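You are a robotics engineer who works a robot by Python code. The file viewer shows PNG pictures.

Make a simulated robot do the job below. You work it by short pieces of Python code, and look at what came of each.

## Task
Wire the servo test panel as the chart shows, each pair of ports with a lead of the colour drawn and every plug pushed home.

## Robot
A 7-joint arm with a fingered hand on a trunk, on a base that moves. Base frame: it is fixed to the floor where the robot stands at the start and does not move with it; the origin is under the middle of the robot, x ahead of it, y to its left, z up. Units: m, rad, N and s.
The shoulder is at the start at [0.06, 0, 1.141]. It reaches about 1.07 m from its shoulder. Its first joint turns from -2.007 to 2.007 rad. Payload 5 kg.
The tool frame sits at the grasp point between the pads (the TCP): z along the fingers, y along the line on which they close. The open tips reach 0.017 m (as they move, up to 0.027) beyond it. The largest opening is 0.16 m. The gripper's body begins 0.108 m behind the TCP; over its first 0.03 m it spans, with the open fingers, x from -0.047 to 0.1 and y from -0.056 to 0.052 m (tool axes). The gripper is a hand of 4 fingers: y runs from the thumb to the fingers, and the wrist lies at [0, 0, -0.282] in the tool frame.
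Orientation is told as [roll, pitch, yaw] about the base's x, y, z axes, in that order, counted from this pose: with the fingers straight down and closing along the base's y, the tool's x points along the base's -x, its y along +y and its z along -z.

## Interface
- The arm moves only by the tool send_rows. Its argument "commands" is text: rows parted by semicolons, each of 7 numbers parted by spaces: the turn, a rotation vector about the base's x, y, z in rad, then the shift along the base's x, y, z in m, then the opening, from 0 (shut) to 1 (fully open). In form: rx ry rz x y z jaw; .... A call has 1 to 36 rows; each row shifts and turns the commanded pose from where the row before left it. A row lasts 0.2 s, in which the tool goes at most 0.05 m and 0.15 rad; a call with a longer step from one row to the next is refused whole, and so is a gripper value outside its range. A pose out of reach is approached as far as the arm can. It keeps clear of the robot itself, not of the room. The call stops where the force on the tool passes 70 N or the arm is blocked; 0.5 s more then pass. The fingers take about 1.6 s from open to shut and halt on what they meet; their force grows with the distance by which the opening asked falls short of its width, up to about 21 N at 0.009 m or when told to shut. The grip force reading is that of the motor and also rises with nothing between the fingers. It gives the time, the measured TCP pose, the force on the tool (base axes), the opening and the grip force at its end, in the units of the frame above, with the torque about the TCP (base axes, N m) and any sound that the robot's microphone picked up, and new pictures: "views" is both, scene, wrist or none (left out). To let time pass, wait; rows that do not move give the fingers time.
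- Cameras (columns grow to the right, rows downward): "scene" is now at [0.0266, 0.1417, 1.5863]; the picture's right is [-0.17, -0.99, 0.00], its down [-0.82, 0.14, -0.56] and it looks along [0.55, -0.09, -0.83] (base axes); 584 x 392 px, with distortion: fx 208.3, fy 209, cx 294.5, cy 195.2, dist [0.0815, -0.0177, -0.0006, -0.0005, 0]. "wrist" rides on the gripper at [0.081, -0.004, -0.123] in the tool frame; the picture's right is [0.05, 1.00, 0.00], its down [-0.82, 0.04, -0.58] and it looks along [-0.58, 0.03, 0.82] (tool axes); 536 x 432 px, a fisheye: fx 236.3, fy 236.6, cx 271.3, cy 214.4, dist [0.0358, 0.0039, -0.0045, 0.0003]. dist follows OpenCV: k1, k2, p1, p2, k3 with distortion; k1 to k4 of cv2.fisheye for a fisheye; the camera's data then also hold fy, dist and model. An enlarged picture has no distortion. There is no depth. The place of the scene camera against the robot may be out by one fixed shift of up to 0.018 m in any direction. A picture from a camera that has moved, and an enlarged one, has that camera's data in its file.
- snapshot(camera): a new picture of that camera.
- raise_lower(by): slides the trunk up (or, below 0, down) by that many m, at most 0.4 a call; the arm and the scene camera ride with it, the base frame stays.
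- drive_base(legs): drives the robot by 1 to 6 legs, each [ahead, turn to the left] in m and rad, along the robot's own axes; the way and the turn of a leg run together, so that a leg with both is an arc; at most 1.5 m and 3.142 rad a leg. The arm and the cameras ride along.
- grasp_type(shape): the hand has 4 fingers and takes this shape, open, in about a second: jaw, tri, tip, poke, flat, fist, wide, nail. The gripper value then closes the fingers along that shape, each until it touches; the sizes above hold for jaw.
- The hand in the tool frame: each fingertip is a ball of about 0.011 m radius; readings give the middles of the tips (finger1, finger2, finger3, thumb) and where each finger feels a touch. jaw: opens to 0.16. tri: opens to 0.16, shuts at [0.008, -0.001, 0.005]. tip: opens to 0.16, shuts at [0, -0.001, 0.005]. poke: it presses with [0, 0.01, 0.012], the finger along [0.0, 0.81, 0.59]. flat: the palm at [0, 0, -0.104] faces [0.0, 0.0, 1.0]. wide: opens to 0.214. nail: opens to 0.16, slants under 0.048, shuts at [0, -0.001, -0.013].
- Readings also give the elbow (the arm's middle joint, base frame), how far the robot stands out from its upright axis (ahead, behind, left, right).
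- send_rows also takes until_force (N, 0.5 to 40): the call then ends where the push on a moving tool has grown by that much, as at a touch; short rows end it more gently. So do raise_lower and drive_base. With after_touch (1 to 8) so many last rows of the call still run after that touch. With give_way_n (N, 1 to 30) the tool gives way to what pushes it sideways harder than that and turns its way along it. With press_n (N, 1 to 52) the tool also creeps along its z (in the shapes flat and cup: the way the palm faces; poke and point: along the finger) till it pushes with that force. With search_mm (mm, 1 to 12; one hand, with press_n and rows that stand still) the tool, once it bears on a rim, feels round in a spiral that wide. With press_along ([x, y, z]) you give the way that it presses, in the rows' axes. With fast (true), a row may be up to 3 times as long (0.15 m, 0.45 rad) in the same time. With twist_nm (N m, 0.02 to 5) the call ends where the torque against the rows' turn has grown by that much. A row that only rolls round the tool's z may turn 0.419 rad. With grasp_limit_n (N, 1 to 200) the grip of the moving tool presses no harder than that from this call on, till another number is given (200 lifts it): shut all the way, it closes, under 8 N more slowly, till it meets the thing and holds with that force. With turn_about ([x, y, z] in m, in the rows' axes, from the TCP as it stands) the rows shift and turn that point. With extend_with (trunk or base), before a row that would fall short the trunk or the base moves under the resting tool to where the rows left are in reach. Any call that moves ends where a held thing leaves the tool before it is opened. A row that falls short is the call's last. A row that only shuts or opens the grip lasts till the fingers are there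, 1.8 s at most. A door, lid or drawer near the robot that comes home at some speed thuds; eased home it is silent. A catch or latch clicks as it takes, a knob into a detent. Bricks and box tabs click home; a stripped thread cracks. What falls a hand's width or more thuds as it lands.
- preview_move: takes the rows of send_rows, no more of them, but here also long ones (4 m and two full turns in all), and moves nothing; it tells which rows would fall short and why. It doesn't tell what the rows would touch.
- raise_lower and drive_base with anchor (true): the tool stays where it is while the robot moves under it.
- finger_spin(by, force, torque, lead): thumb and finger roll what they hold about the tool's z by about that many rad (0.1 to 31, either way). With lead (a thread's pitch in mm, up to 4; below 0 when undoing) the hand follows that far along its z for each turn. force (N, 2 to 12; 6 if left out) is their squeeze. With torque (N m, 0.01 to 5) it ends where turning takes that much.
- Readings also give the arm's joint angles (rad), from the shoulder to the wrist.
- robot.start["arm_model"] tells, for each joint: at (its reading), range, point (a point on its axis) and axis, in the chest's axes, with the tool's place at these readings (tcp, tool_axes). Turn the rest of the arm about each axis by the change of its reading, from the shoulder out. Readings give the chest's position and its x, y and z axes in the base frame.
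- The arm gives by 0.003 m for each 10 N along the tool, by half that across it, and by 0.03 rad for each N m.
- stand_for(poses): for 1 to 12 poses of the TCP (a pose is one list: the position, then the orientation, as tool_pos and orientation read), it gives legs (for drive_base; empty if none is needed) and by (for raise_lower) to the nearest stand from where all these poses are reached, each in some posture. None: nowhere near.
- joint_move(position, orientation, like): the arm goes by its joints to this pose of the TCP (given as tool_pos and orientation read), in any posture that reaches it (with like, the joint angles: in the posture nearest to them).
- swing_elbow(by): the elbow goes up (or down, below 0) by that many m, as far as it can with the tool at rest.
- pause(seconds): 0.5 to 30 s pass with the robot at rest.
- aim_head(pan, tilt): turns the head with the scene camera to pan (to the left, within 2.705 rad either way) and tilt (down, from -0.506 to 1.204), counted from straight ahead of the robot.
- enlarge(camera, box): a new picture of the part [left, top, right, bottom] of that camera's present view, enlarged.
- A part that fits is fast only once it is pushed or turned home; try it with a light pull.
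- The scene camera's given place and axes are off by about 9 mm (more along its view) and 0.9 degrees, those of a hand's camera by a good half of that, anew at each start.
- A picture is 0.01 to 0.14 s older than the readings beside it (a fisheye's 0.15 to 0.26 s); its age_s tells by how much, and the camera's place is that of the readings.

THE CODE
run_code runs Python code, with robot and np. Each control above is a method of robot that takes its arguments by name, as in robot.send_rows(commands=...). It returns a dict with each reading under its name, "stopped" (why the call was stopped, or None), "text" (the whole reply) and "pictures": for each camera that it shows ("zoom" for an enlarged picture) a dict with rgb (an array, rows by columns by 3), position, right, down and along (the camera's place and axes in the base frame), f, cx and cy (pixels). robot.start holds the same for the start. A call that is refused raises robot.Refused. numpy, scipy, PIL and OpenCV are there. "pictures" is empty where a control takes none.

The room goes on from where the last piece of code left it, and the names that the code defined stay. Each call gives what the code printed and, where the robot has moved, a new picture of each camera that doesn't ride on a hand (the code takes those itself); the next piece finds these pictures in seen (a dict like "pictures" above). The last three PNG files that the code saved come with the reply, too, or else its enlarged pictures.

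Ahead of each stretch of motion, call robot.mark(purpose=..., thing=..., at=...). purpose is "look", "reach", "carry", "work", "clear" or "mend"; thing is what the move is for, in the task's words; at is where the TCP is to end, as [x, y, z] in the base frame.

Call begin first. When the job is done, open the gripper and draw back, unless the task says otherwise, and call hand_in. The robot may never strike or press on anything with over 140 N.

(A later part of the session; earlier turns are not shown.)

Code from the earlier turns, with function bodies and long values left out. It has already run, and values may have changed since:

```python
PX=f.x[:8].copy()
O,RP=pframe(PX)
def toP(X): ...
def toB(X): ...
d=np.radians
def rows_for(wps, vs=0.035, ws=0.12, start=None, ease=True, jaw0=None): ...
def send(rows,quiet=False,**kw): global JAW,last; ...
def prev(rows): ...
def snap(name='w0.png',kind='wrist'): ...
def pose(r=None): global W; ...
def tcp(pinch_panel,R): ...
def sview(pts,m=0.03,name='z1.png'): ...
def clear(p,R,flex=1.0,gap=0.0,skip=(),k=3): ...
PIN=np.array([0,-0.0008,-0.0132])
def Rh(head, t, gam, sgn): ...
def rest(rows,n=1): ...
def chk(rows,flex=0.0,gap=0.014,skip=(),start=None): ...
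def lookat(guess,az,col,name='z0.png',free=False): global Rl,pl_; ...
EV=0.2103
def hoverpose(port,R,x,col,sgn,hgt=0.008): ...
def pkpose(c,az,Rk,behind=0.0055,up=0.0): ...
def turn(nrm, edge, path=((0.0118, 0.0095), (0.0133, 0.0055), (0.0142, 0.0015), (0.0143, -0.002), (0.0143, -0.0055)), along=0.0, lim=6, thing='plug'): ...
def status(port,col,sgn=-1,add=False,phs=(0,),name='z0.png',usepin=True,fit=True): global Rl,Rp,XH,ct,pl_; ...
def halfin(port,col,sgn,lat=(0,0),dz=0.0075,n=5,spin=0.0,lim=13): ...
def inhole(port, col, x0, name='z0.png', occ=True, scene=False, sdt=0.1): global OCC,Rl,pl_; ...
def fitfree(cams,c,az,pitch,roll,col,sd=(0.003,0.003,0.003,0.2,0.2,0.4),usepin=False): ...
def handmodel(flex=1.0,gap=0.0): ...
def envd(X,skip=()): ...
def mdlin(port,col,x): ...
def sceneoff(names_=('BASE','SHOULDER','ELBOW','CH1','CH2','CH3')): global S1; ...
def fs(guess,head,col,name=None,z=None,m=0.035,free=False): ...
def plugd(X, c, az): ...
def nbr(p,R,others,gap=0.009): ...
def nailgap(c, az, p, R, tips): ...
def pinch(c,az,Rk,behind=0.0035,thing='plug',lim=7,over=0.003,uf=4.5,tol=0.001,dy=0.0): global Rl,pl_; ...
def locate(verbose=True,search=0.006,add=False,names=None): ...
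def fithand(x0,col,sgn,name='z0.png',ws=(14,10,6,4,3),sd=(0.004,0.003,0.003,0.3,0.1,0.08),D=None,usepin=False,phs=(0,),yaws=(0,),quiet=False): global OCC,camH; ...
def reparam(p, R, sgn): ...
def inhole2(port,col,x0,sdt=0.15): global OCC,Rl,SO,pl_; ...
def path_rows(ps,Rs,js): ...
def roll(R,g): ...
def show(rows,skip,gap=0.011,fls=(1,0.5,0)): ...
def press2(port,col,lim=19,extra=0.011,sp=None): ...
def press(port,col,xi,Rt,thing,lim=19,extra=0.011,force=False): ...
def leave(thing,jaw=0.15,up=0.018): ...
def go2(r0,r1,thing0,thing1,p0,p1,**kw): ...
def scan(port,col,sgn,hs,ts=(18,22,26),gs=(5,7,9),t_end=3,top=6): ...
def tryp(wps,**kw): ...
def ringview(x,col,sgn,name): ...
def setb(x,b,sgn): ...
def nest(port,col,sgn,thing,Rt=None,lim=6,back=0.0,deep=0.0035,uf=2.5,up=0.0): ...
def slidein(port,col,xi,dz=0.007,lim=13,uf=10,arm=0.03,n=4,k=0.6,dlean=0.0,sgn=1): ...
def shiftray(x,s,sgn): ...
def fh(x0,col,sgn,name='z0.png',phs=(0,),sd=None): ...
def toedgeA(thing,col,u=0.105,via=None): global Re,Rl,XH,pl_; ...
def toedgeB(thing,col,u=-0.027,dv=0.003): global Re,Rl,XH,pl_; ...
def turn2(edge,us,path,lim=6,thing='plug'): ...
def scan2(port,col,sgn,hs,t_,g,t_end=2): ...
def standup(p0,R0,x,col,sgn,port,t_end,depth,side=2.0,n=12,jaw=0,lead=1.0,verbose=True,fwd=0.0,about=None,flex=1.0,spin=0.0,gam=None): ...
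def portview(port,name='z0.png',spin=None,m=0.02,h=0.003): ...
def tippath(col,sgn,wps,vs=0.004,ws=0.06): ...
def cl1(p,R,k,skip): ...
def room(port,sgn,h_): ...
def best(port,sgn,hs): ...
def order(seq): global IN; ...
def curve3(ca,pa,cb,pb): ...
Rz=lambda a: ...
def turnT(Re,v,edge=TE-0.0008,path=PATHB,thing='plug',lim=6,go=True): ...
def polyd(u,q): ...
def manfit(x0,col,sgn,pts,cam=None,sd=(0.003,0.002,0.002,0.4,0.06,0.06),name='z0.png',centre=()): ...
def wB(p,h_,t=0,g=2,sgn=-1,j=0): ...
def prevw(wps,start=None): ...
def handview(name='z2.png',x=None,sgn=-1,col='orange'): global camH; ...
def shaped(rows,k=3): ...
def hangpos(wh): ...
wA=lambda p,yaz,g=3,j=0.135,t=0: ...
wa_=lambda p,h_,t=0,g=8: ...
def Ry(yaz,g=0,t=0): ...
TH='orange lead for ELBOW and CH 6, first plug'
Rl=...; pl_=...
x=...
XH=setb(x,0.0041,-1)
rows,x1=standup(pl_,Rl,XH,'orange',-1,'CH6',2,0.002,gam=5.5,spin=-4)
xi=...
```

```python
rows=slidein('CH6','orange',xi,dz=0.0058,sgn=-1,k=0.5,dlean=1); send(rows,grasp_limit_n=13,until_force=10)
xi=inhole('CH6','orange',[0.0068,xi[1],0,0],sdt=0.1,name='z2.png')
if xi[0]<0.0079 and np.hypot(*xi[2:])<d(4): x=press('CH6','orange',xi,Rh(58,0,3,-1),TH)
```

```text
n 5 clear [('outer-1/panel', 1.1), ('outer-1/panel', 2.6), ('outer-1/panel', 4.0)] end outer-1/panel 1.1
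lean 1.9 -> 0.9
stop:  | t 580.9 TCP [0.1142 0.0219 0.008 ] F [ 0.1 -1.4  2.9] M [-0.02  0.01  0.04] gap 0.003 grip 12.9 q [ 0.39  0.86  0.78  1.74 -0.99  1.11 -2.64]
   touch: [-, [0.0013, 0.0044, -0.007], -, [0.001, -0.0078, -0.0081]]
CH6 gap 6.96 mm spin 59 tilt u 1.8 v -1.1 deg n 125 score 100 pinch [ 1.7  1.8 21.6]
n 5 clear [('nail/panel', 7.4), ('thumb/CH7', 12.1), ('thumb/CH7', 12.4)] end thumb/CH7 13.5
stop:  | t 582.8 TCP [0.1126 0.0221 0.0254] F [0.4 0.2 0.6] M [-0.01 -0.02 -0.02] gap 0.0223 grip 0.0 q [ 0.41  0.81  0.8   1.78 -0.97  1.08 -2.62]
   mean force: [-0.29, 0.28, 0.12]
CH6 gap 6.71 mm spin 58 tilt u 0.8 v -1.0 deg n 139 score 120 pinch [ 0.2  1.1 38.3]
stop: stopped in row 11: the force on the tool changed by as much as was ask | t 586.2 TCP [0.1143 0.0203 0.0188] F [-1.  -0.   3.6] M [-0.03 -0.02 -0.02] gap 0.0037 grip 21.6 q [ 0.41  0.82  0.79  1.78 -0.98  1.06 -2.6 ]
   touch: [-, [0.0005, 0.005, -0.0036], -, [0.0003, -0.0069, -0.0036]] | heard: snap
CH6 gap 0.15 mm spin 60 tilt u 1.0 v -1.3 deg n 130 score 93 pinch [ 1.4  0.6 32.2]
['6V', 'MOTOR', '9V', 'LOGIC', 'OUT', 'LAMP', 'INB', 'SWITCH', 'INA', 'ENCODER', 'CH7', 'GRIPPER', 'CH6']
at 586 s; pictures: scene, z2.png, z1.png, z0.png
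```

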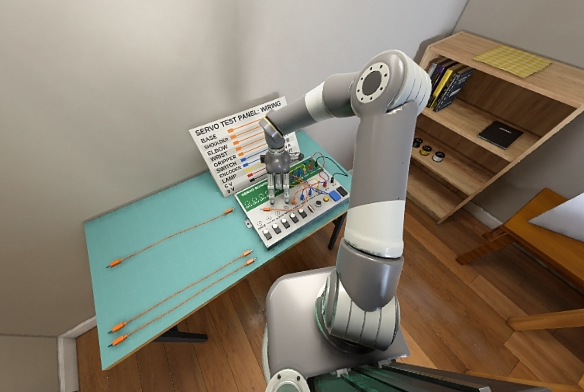

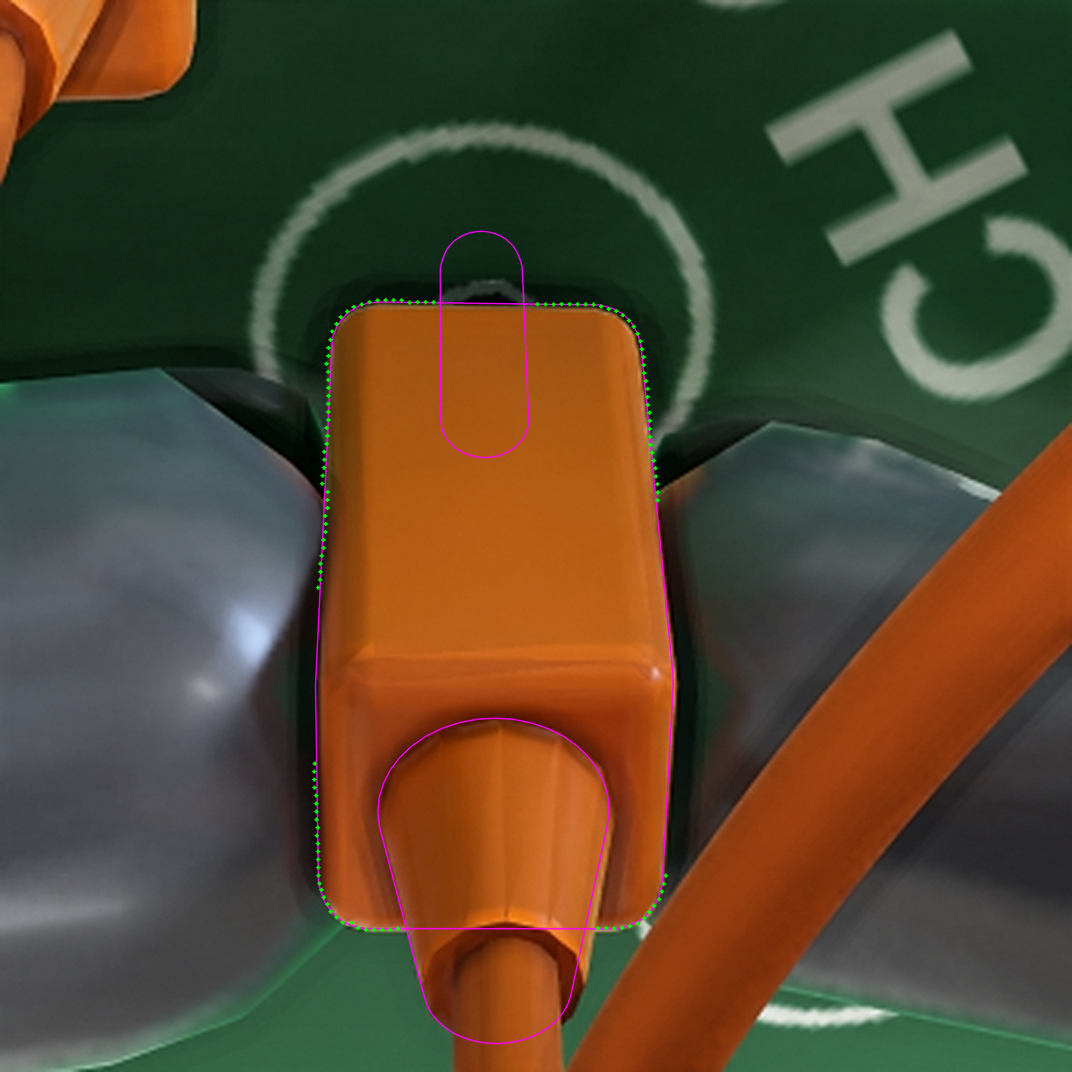

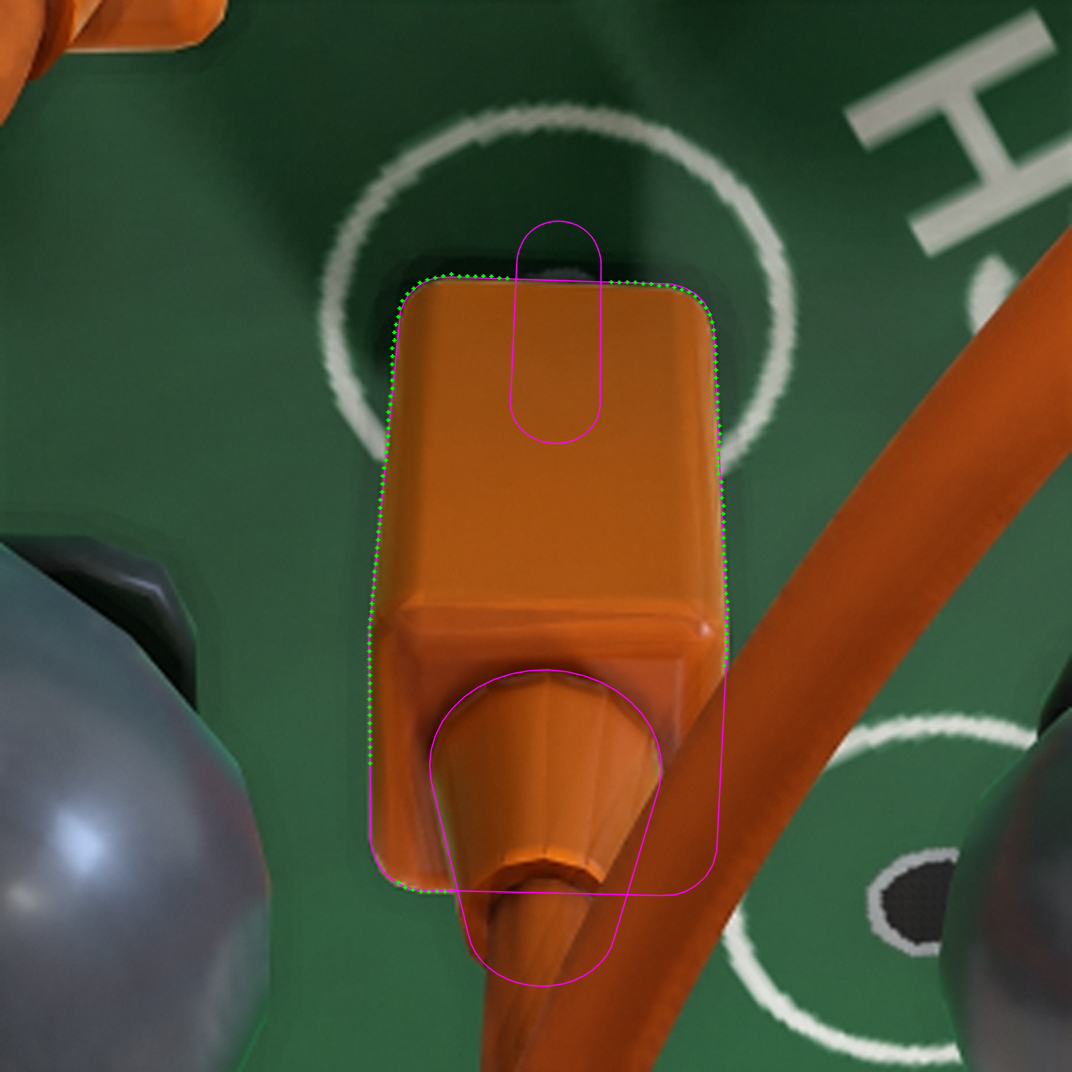

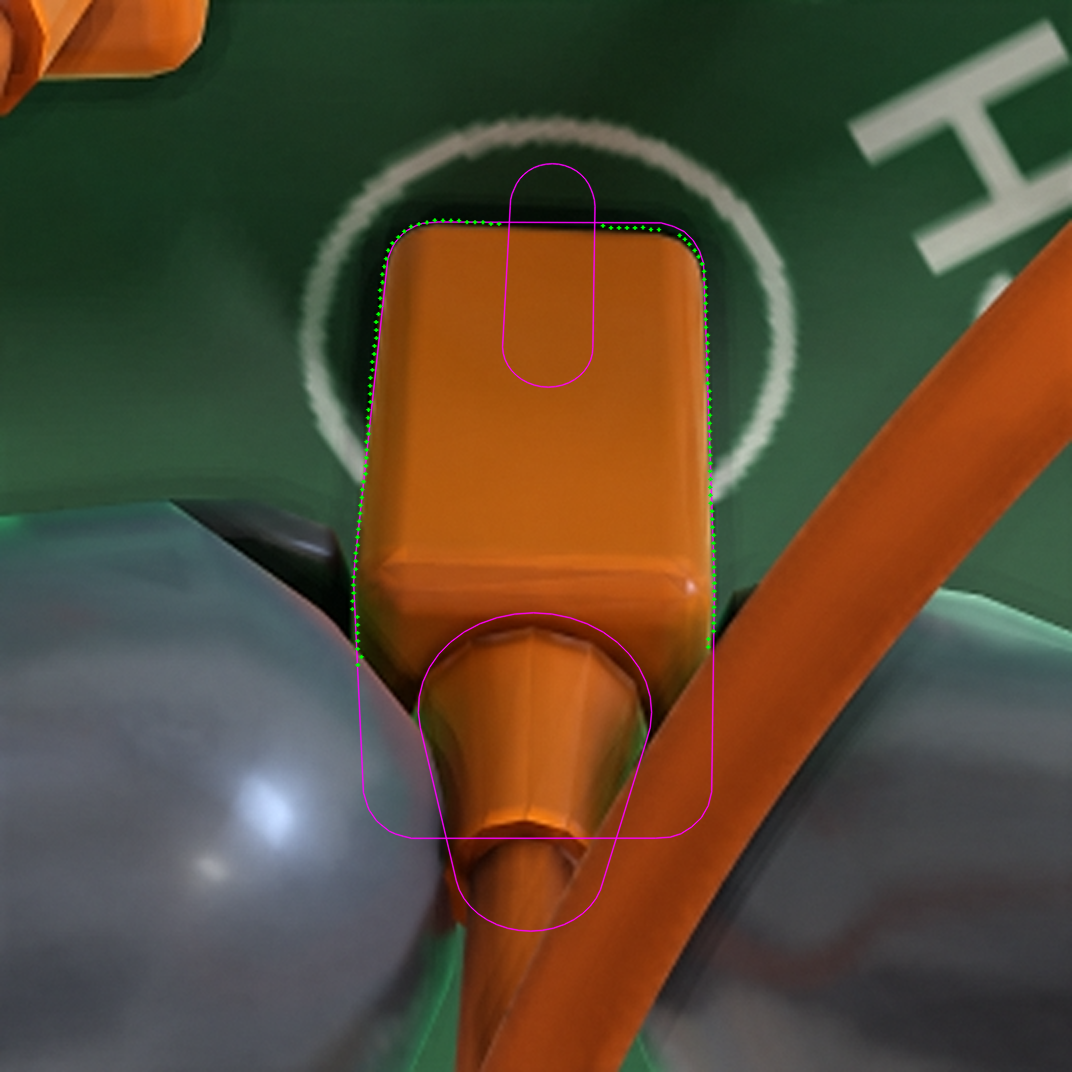

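```python
SO=sceneoff(('BASE','SHOULDER','CH1','CH2','CH3')); c,az=fs(toB([0.04,0.138,0.006]),62,'orange',name='z0.png'); h_=np.degrees(az-PX[3])
for g in (3,4):
    Rk=Rh(h_,0,g,1); p=pkpose(c,az,Rk,0.0035); print(g,[(a,float(b)) for a,b in clear(p,Rk,0,0.011,k=6)],[(a,float(b)) for a,b in clear(p,Rk,1,0.0,k=6)])
cam=sview([toB([0.0,0.2,0]),toB([0.15,-0.06,0.06]),toB([-0.03,-0.05,0.0])],0.03,name='z1.png'); W=snap('w0.png')
```

```text
scene off [-0.7  0.3  0. ] 5
orange at [ 37.1 132.4   6. ] heading 53.7 pitch 0.0 roll 0.0 n 65 score 62
3 [('outer-1/CH6', -3.8), ('nail/panel', -1.6), ('thumb/panel', -0.1), ('finger/panel', 0.3), ('outer+1/panel', 8.8), ('outer-1/panel', 8.8)] [('outer+1/panel', -11.6), ('outer-1/panel', -11.6), ('nail/panel', -1.3), ('finger/panel', 0.0), ('thumb/panel', 0.2), ('outer-1/CH6', 12.6)]
4 [('outer-1/CH6', -3.8), ('nail/panel', -2.0), ('thumb/panel', -0.5), ('finger/panel', 0.6), ('outer+1/panel', 11.0), ('outer-1/panel', 11.0)] [('outer+1/panel', -9.9), ('outer-1/panel', -9.9), ('nail/panel', -1.6), ('thumb/panel', -0.1), ('finger/panel', 0.3), ('outer-1/CH6', 12.3)]
at 586 s; pictures: z0.png, z1.png, w0.png
```

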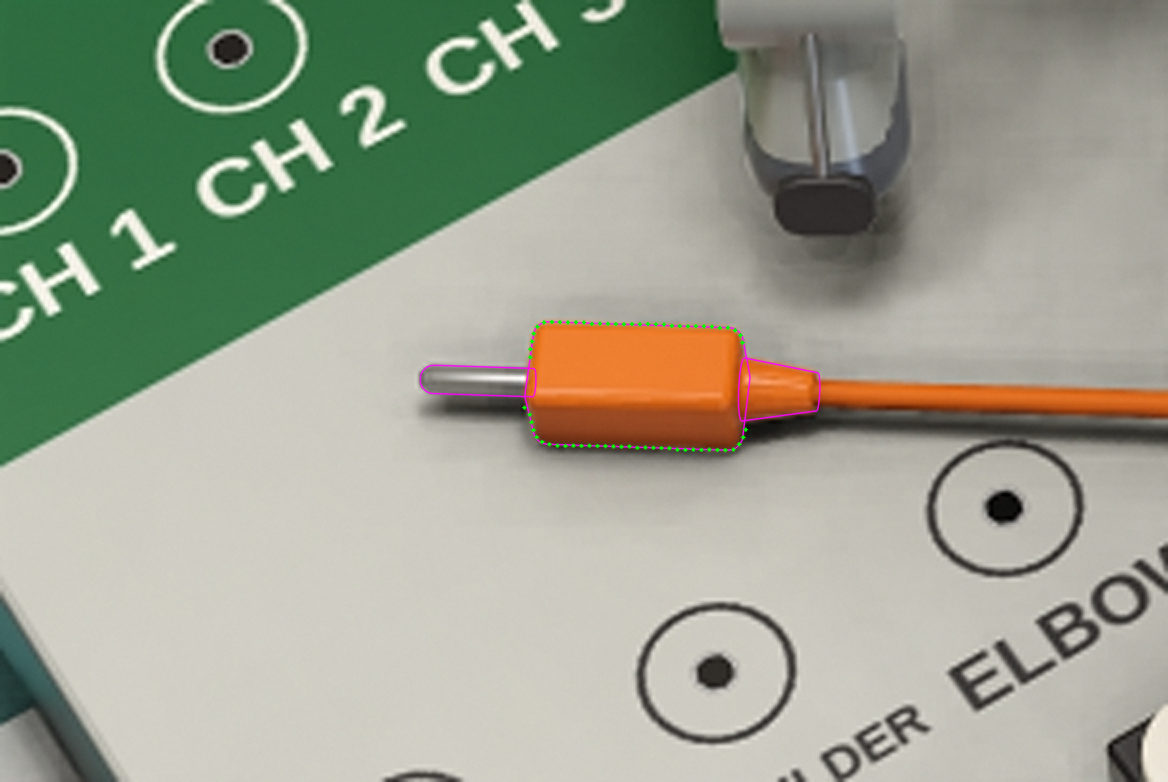

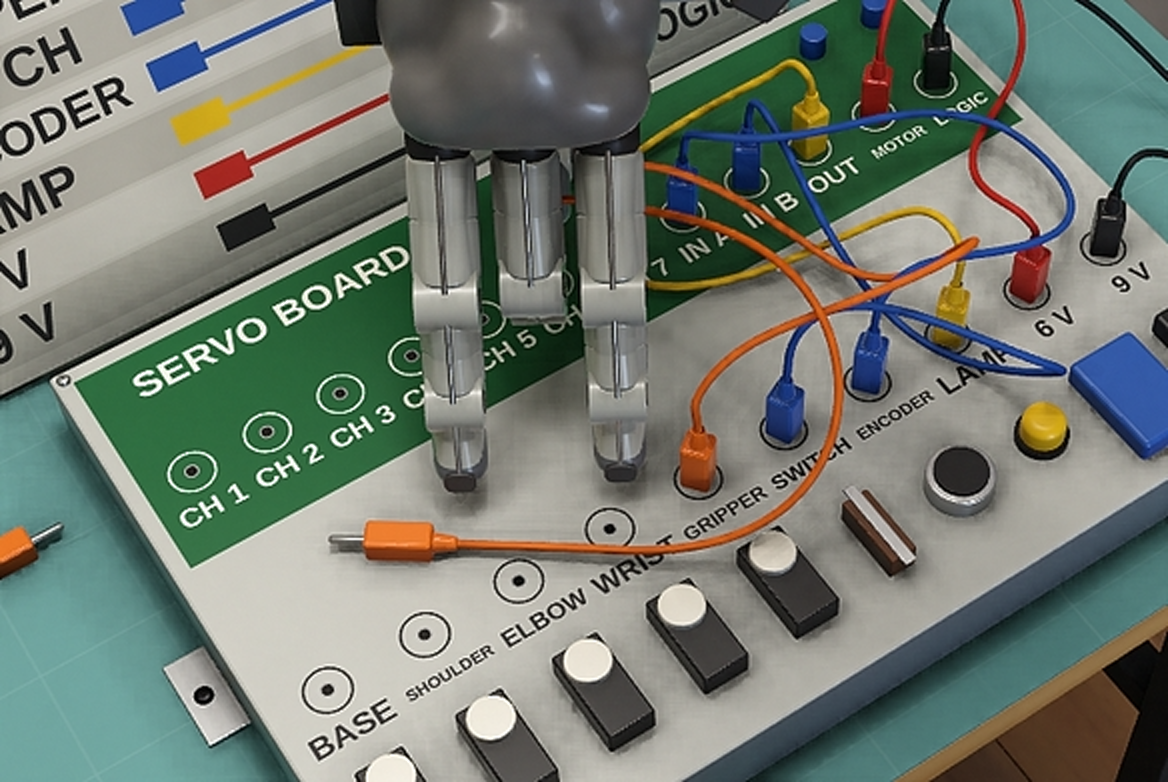

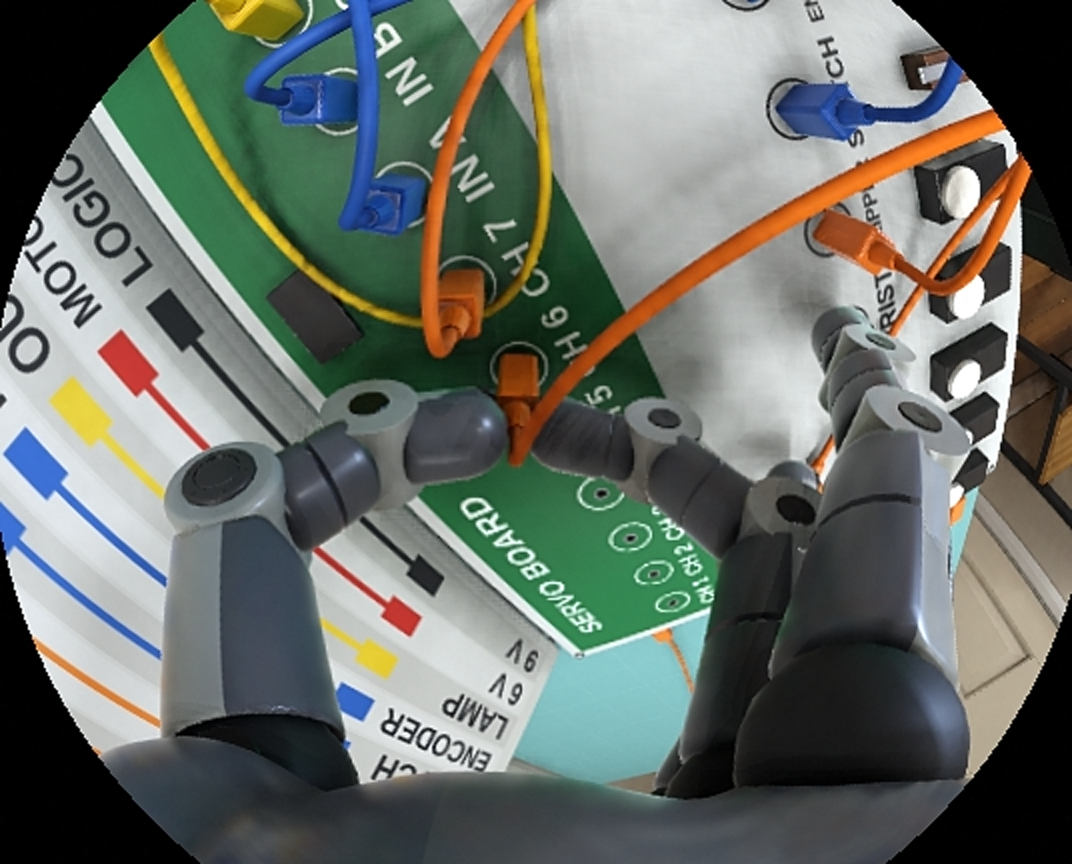

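```python
for hh in (58,60,62,64,66):
    Rk=Rh(hh,0,3,1); p=pkpose(c,az,Rk,0.004); print(hh,[(a,float(b)) for a,b in clear(p,Rk,0,0.011,k=8) if 'panel' not in a][:2],nailgap(c,az,p,Rk,[[0,0,0],[0,0.0206,0],[0,0,0],[0,-0.0235,0]]))
Rk=Rh(62,0,3,1); pk=pkpose(c,az,Rk,0.0038,0.016); r0,p0,Rc=leave('',0.15)
r1=tryp([wA([0.116,0.052,0.068],141,j=0.15),wA([0.085,0.11,0.065],90),wA([0.048,0.135,0.05],20),(pk,Rk,0.135)],start=(p0,Rc),jaw0=0.15,ws=0.135); chk(r1,flex=0,gap=0.012,start=(p0,Rc))
```

```text
58 [('outer-1/CH6', 4.4), ('thumb/parts', 18.4)] [6.3 6.4]
60 [('outer-1/CH6', 8.7), ('thumb/parts', 17.8)] [6.  6.1]
62 [('outer-1/CH6', 13.1), ('thumb/parts', 17.2)] [5.7 5.7]
64 [('thumb/parts', 16.6), ('outer-1/CH6', 17.2)] [5.4 5.4]
66 [('thumb/parts', 16.2), ('outer-1/CH6', 21.4)] [5.1 5. ]
27 every row is in reach

n 27 clear [('nail/panel', 14.3), ('nail/panel', 15.9), ('nail/panel', 19.1)] end nail/panel 14.3
at 586 s; pictures: scene
```

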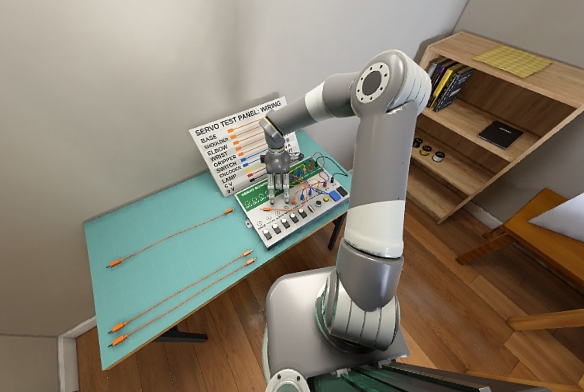

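```python
TH0=TH; TH='orange lead for ELBOW and CH 6, second plug'
Rk=Rh(60,0,3,1); pk=pkpose(c,az,Rk,0.0038,0.016)
r1=rest(rows_for([wA([0.116,0.052,0.068],141,j=0.15),wA([0.085,0.11,0.065],90),wA([0.048,0.135,0.05],20),(pk,Rk,0.135)],start=(p0,Rc),jaw0=0.15,ws=0.135),2)
go2(r0,r1,TH0,TH,p0,pk); c0,az0=c,az; c,az,_,_=lookat(c,az,'orange',name='z1.png')
if np.linalg.norm(c-c0)<0.003 and abs(az-az0)<d(4):
    if pinch(c,az,Rk,0.0042,TH): XH=fh([0.004,0,0.005,0,0,0],'orange',1); W=snap('w0.png')
```

```text
stop:  | t 593.3 TCP [0.0367 0.1282 0.0126] F [-0.3  0.4  0.4] M [ 0.02  0.01 -0.01] gap 0.0231 grip 0.1 q [-0.26  0.46  0.16  2.18 -0.34  0.55  0.54]
   mean force: [0.42, 0.29, 0.04]
rings 9 shift [-0.  -0.9  0.2] rot [-0.9 -1.4 -1.4] rms 0.26
orange at [ 37.3 132.3   6. ] heading 53.9 pitch -0.0 roll -0.1 n 146 score 124
stop: stopped in row 7: the force on the tool changed by as much as was aske | t 595.5 TCP [ 0.0341  0.1283 -0.002 ] F [-1.2 -0.1  2.4] M [0.02 0.07 0.01] gap 0.0227 grip 0.1 q [-0.27  0.49  0.14  2.18 -0.36  0.52  0.56]
   touch: [-, -, -, [0.001, -0.0241, -0.0012]]
above the aim by -0.2 mm
stop:  | t 597.4 TCP [ 0.0356  0.1265 -0.0017] F [ 2.7 -1.   6.5] M [-0.29 -0.47  0.02] gap 0.0079 grip 7.1 q [-0.28  0.49  0.13  2.18 -0.36  0.49  0.58]
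   touch: [[0.0302, 0.1087, 0.0059], [0.0015, 0.0048, -0.0115], [-0.0308, 0.1072, 0.0068], [-0.001, -0.0087, -0.0114]]
in hand: behind 3.9 side 0.2 off 5.7 mm; pivot 0.3 yaw -4.2 roll 3.0 deg
at 597 s; pictures: scene, z1.png, z0.png, w0.png
```

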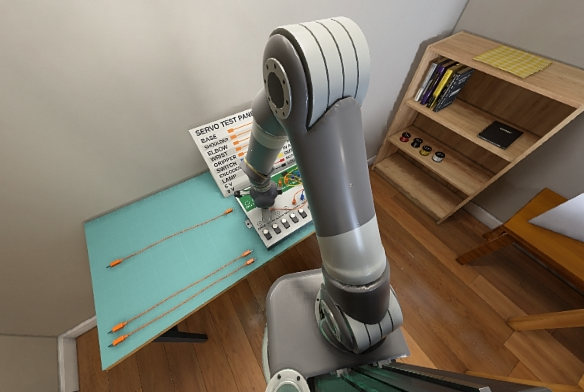

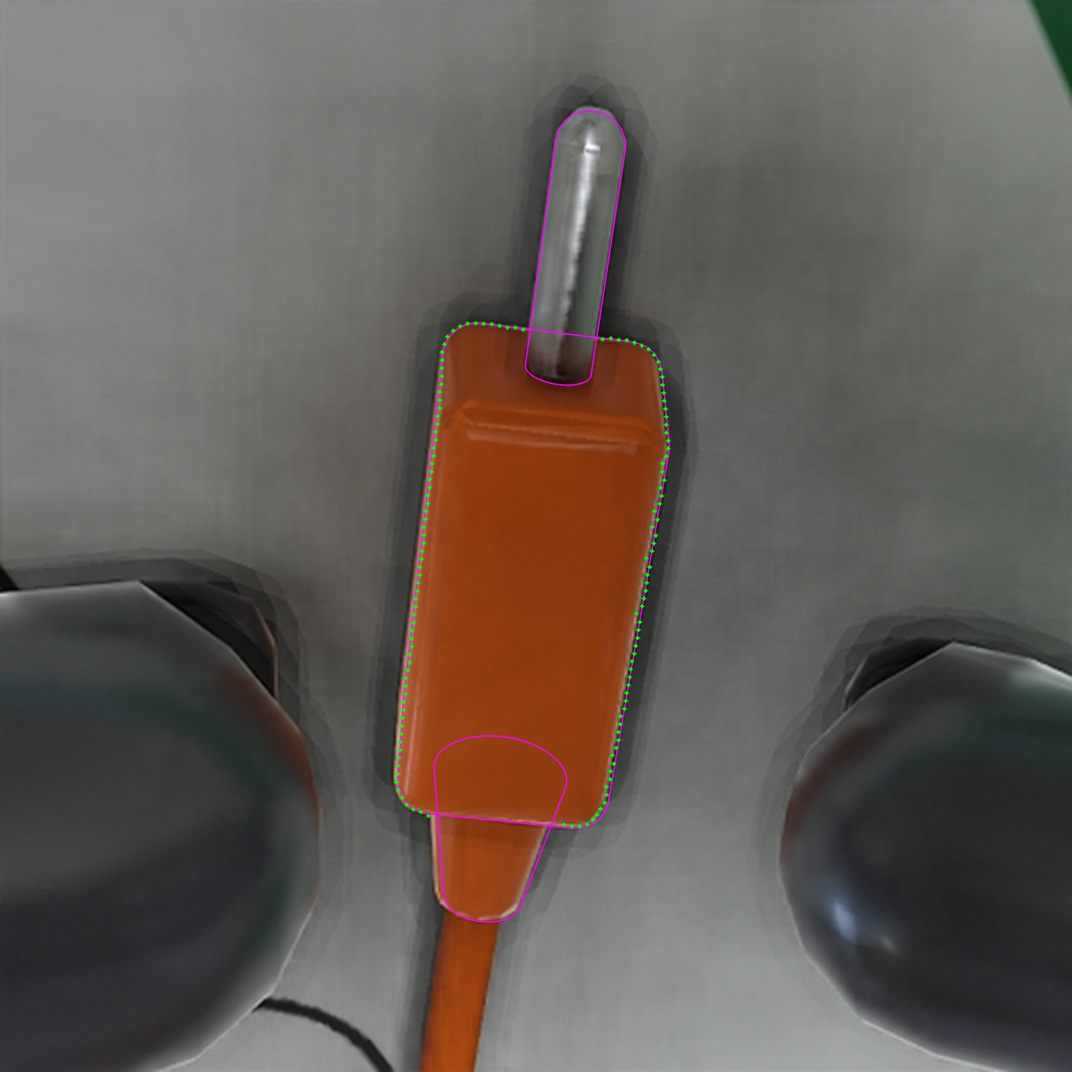

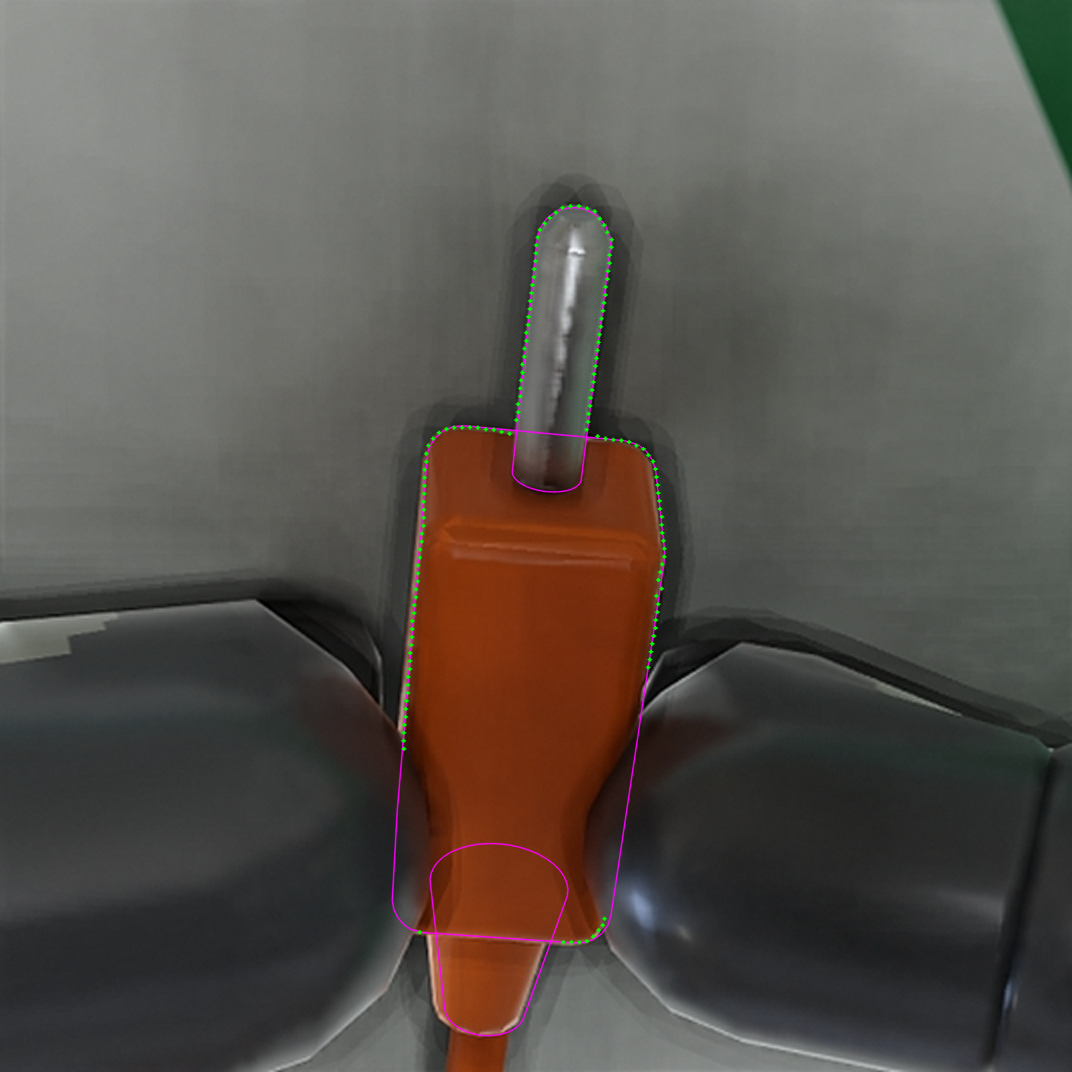

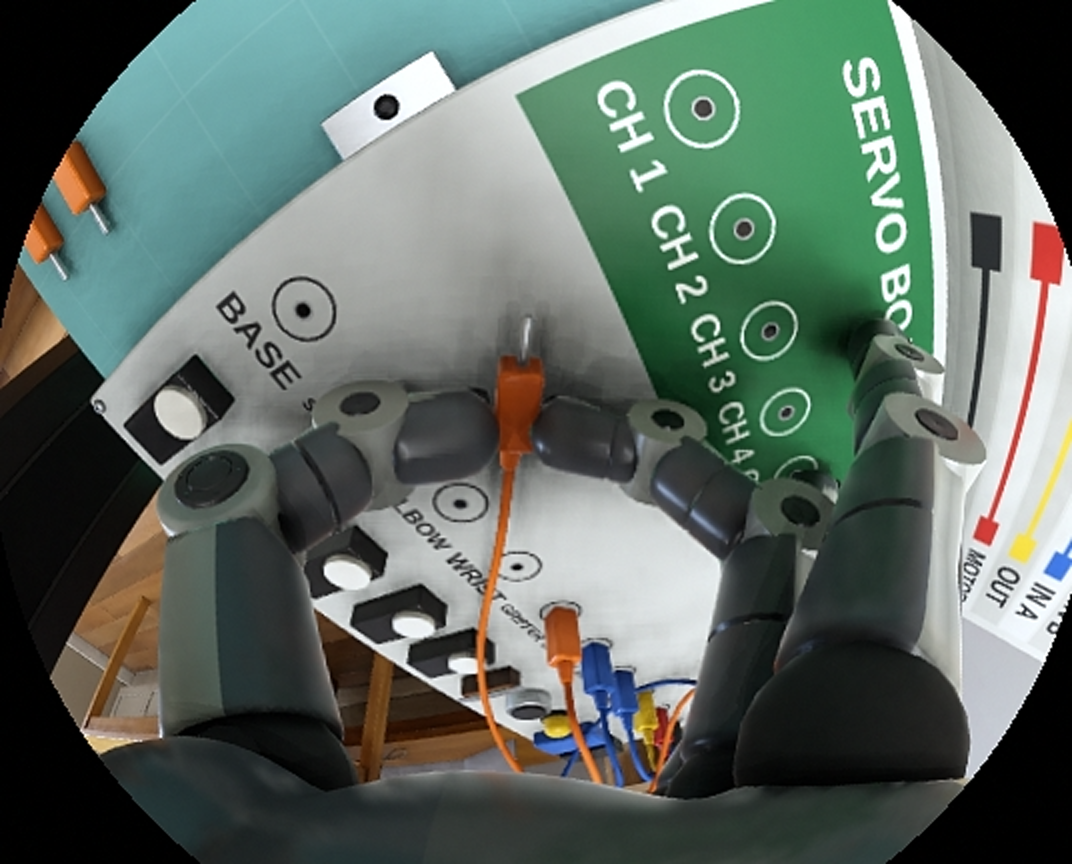

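```python
pc,Rc=pose(); pp=toP(pc+Rc@PIN); Re=Rh(90,0,8,1); pe=tcp([0.106,EV+0.0105,0.0175],Re)
w=[wa_(pp+[0.001,0.001,0.022],62,0,6),wa_([0.05,0.135,0.115],68),wa_([0.08,0.16,0.195],76),wa_([0.098,0.205,0.155],86),wa_([0.104,0.218,0.07],90),wa_([0.106,EV+0.0102,0.032],90),(pe,Re,0)]
rows=tryp(w,vs=0.03); chk(rows,flex=1,gap=0)
robot.mark(purpose='carry',thing=TH,at=list(pe)); send(rows,grasp_limit_n=7); x=fh(XH,'orange',1,name='z1.png'); pl_,Rl=locate(); print(toP(pl_+Rl@PIN)); W=snap('w0.png')
```

```text
18 every row is in reach

n 18 clear [('outer+1/panel', 2.4), ('nail/panel', 4.6), ('nail/panel', 13.3)] end nail/panel 4.6
stop:  | t 601.2 TCP [0.1094 0.2201 0.0013] F [ 0.9 -0.1  0.9] M [0.   0.   0.01] gap 0.0072 grip 6.7 q [-0.38  0.58  0.22  2.   -0.45  0.54  0.28]
   mean force: [0.17, -0.34, -0.21] | touch: [-, [0.0006, 0.005, -0.0119], -, [-0.0012, -0.007, -0.0132]]
in hand: behind 3.9 side -0.1 off 5.9 mm; pivot 1.4 yaw -4.0 roll 3.4 deg
rings 6 shift [-1.1 -0.3  0.5] rot [-1.   0.4 -1.6] rms 0.23
[0.1066069  0.22025277 0.01427426]
at 601 s; pictures: scene, z1.png, w0.png
```

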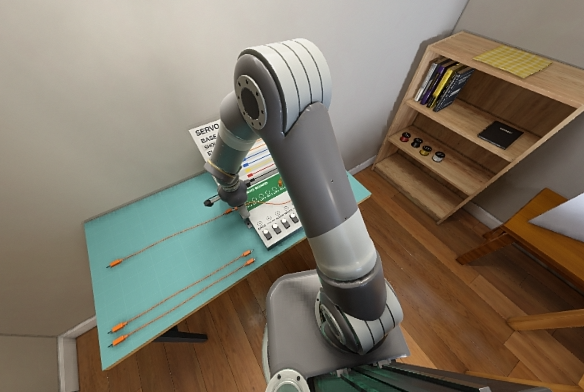

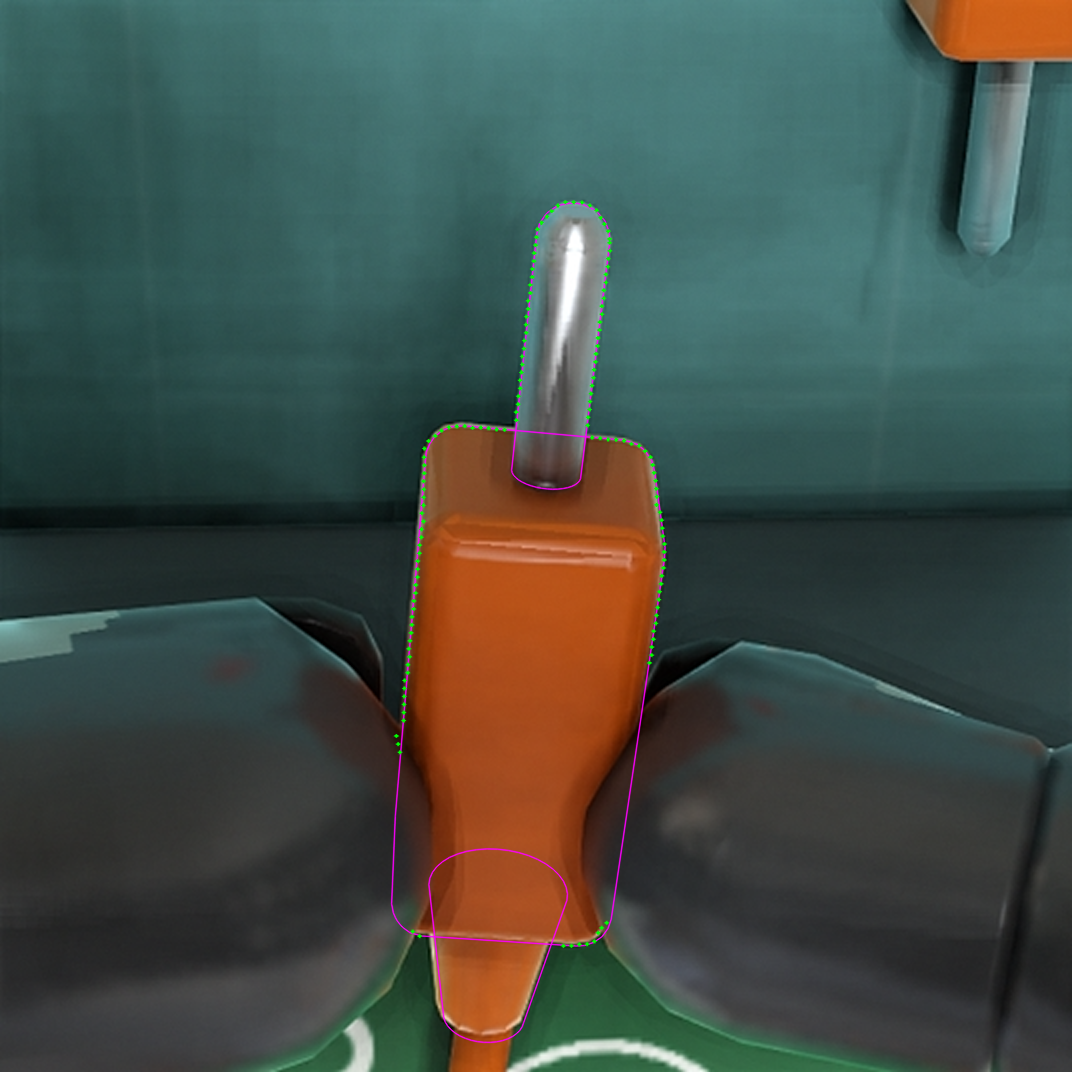

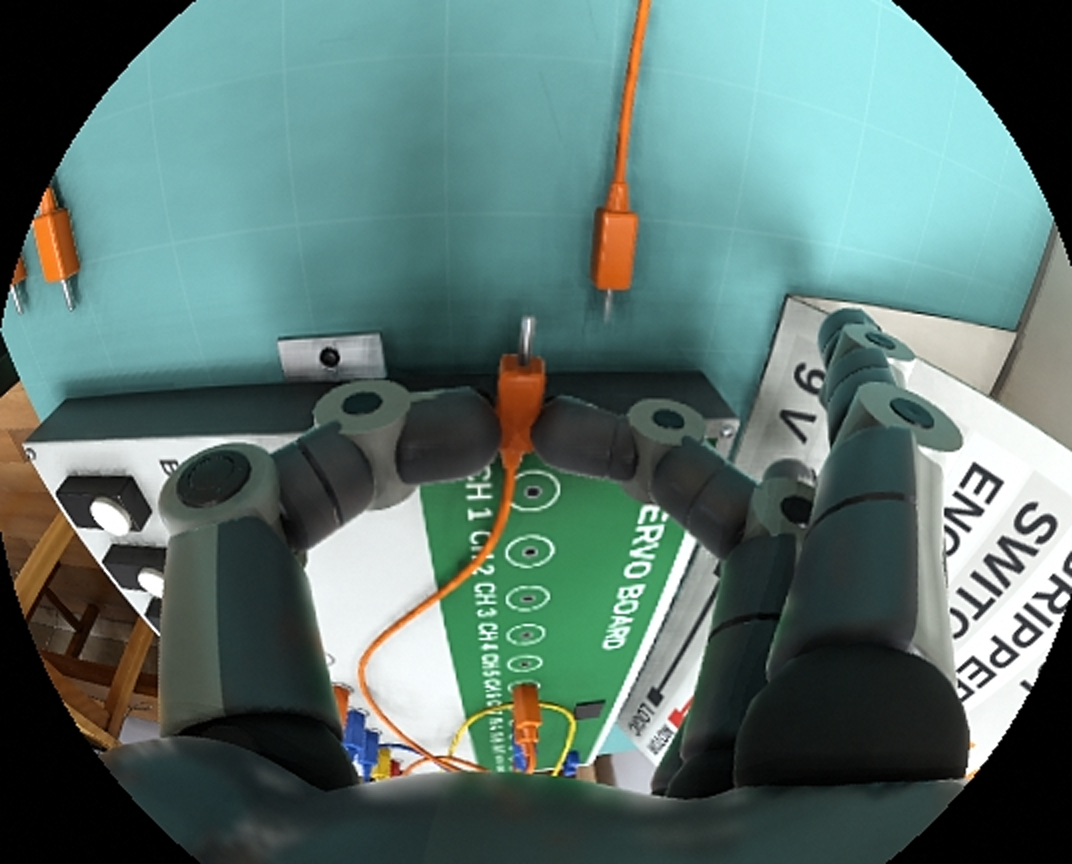

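```python
turn(90,EV,path=((0.0112,0.0095),(0.0128,0.0055),(0.0138,0.0015),(0.0141,-0.002),(0.0143,-0.0043)),along=toP(pl_+Rl@PIN)[0]-0.105,thing=TH)
x=fh([0.0045,0,0.0055,d(45),0,d(2)],'orange',1,phs=(-8,0,8)); pl_,Rl=locate(); print(toP(pl_+Rl@PIN)); XH=x
scan('ELBOW','orange',1,(90,100,110,120,130,140),ts=(20,24),gs=(7,9,11)); scan2('ELBOW','orange',1,(95,105,115,125,135),22,9)
```

```text
n 7 clear [('thumb/panel', -0.5), ('outer-1/panel', -0.2), ('thumb/panel', 0.5)] end outer-1/panel -0.2
stop:  | t 602.9 TCP [ 0.1088  0.2254 -0.0185] F [-0.9  1.3  2. ] M [-0.01 -0.03 -0.03] gap 0.0063 grip 5.2 q [-0.42  0.62  0.2   2.   -0.46  0.49  0.32]
   mean force: [0.14, 0.36, 0.61] | touch: [-, [0.0017, 0.0044, -0.008], -, [-0.0002, -0.0078, -0.0107]]
in hand: behind 4.7 side 0.4 off 5.4 mm; pivot 43.5 yaw 3.1 roll 2.2 deg
rings 6 shift [-0.2  0.   0.3] rot [-0.5 -0.1 -0.3] rms 0.1
[ 0.10406447  0.22597335 -0.00433927]
(120, 20, 9, [('thumb/parts', 6.3), ('outer+1/panel', 7.1)])
(120, 24, 9, [('outer+1/panel', 6.2), ('thumb/parts', 7.0)])
(140, 20, 9, [('thumb/parts', 5.9), ('outer+1/panel', 7.1)])
(120, 24, 11, [('thumb/parts', 5.2), ('outer+1/panel', 9.5)])
(140, 24, 9, [('thumb/parts', 5.0), ('outer+1/panel', 6.2)])
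(130, 24, 9, [('thumb/parts', 4.6), ('outer+1/panel', 6.2)])
95 nest [('thumb/parts', 1.5), ('outer+1/panel', 6.6)] in [('outer+1/panel', 0.9), ('thumb/parts', 2.1)] open [('thumb/parts', 0.5)] [('thumb/parts', 0.5)] press [('outer+1/panel', 8.9)]
105 nest [('thumb/parts', 1.5), ('outer+1/panel', 6.6)] in [('outer+1/panel', 0.9), ('thumb/parts', 2.1)] open [('thumb/parts', 0.5)] [('thumb/parts', 0.5)] press [('outer+1/panel', 8.9)]
115 nest [('thumb/parts', 5.2), ('outer+1/panel', 6.6)] in [('outer+1/panel', 0.9), ('thumb/parts', 2.6)] open [('thumb/parts', 1.1)] [('thumb/parts', 1.1)] press [('outer+1/panel', 8.9)]
125 nest [('thumb/parts', 6.4), ('outer+1/panel', 6.6)] in [('outer+1/panel', 0.9), ('thumb/parts', 2.6)] open [('thumb/parts', 3.5)] [('thumb/parts', 3.5)] press [('outer+1/panel', 8.9)]
135 nest [('thumb/parts', 3.6), ('outer+1/panel', 6.6)] in [('outer+1/panel', 0.9), ('outer-1/panel', 3.0)] open [('thumb/parts', 3.1)] [('thumb/parts', 3.1)] press [('outer+1/panel', 8.9)]
at 603 s; pictures: scene, z0.png
```

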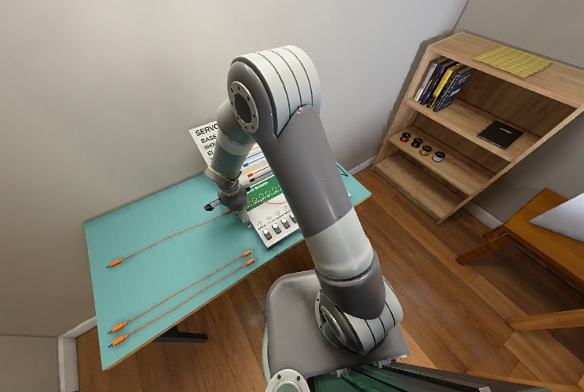

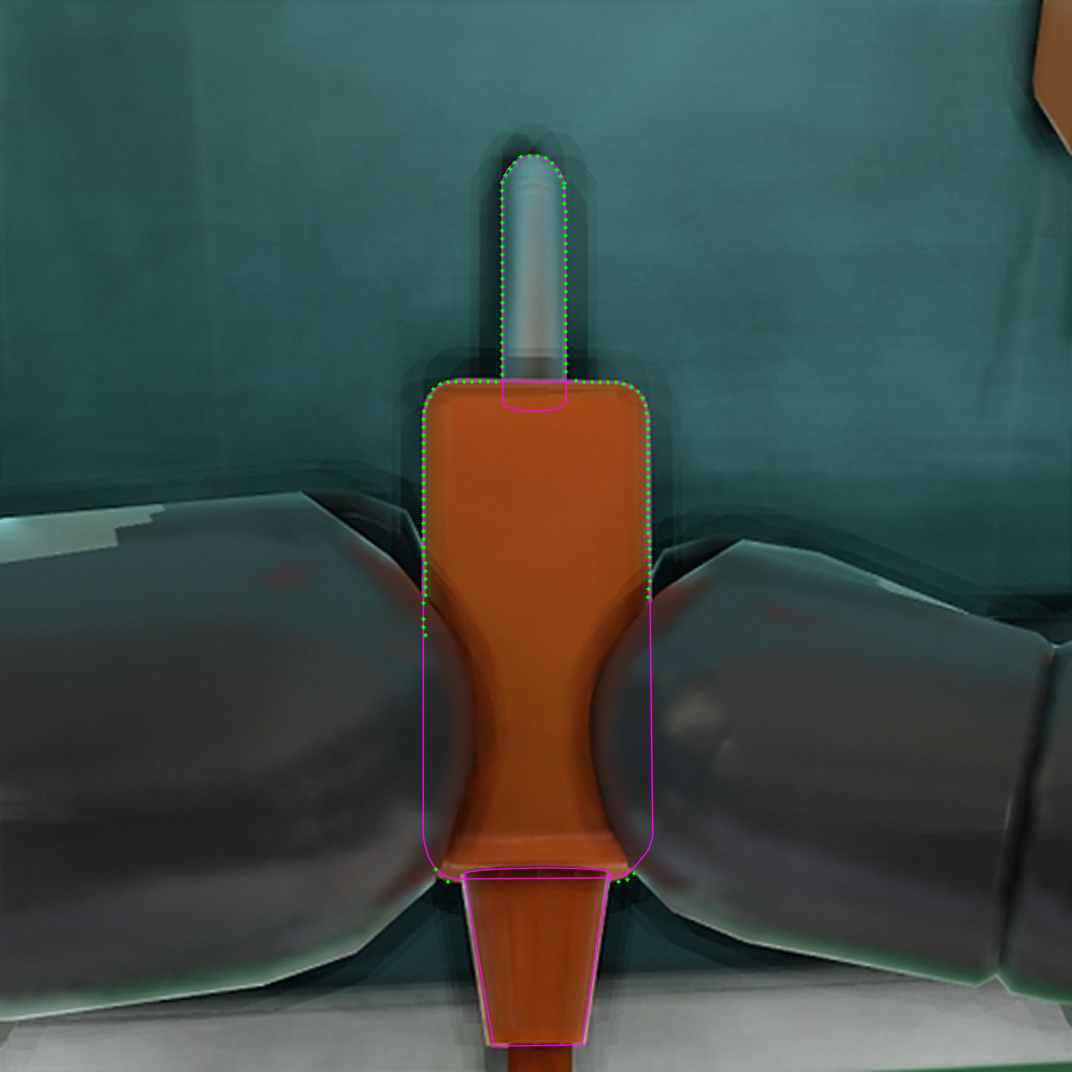

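```python
pc,Rc=pose(); Rt=Rh(122,25,9,1); XH[3]-=d(2); ph=hoverpose('ELBOW',Rt,XH,'orange',1,0.016)
w=[(pc+RP@[-0.001,0.003,0.002],Rc,0),(pc+RP@[-0.003,0.005,0.022],Rc,0),wa_([0.095,0.215,0.05],93,2),wa_([0.08,0.17,0.105],100,5),wa_([0.06,0.085,0.175],108,10),wa_([0.042,-0.015,0.18],116,16),wa_([0.022,0.035,0.125],122,22,9),wa_([0.01,0.083,0.075],122,25,9),(ph,Rt,0)]
r0=rows_for(w[:2],vs=0.01,ease=False); rows=rest(np.r_[r0,rows_for(w[2:],vs=0.03,start=w[1][:2])],2); prev(rows); chk(rows,flex=1,gap=0)
robot.mark(purpose='carry',thing=TH,at=list(ph)); send(rows,grasp_limit_n=5.5); XH=fh(XH,'orange',1,name='z2.png'); status('ELBOW','orange',1,fit=False); handview('z1.png',sgn=1); W=snap('w0.png')
```

```text
every row is in reach
fingertips at the last pose, as now bent (base frame): [[0.653, 0.011, 0.892], [0.605, -0.072, 0.904], [0.69, -0.03, 0.916], [0.586, -0.092, 0.901]]
n 24 clear [('outer-1/panel', -0.5), ('outer-1/panel', 1.3), ('outer-1/panel', 5.8)] end thumb/parts 19.9
stop:  | t 607.7 TCP [0.0047 0.092  0.0333] F [-0.6  0.5  0.5] M [ 0.04 -0.01  0.  ] gap 0.0046 grip 5.5 q [-0.45  0.3   0.06  2.51 -1.72  0.38  1.02]
   mean force: [0.17, 0.31, -0.68] | touch: [-, [0.0, 0.0054, -0.0105], -, [-0.0005, -0.0063, -0.0095]]
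in hand: behind 5.0 side -0.3 off 5.5 mm; pivot 43.5 yaw 3.6 roll 3.3 deg
rings 10 shift [ 0.1 -0.5 -0.4] rot [ 0.1 -0.6 -0. ] rms 0.16
tip centre - hole (mm) [-0.59 -0.65 15.03] axis [-0.122  0.354 -0.927] off vertical 22.0 [('thumb/parts', 19.3), ('outer+1/panel', 21.2), ('nail/panel', 28.6)]
at 608 s; pictures: scene, z2.png, z1.png, w0.png
```

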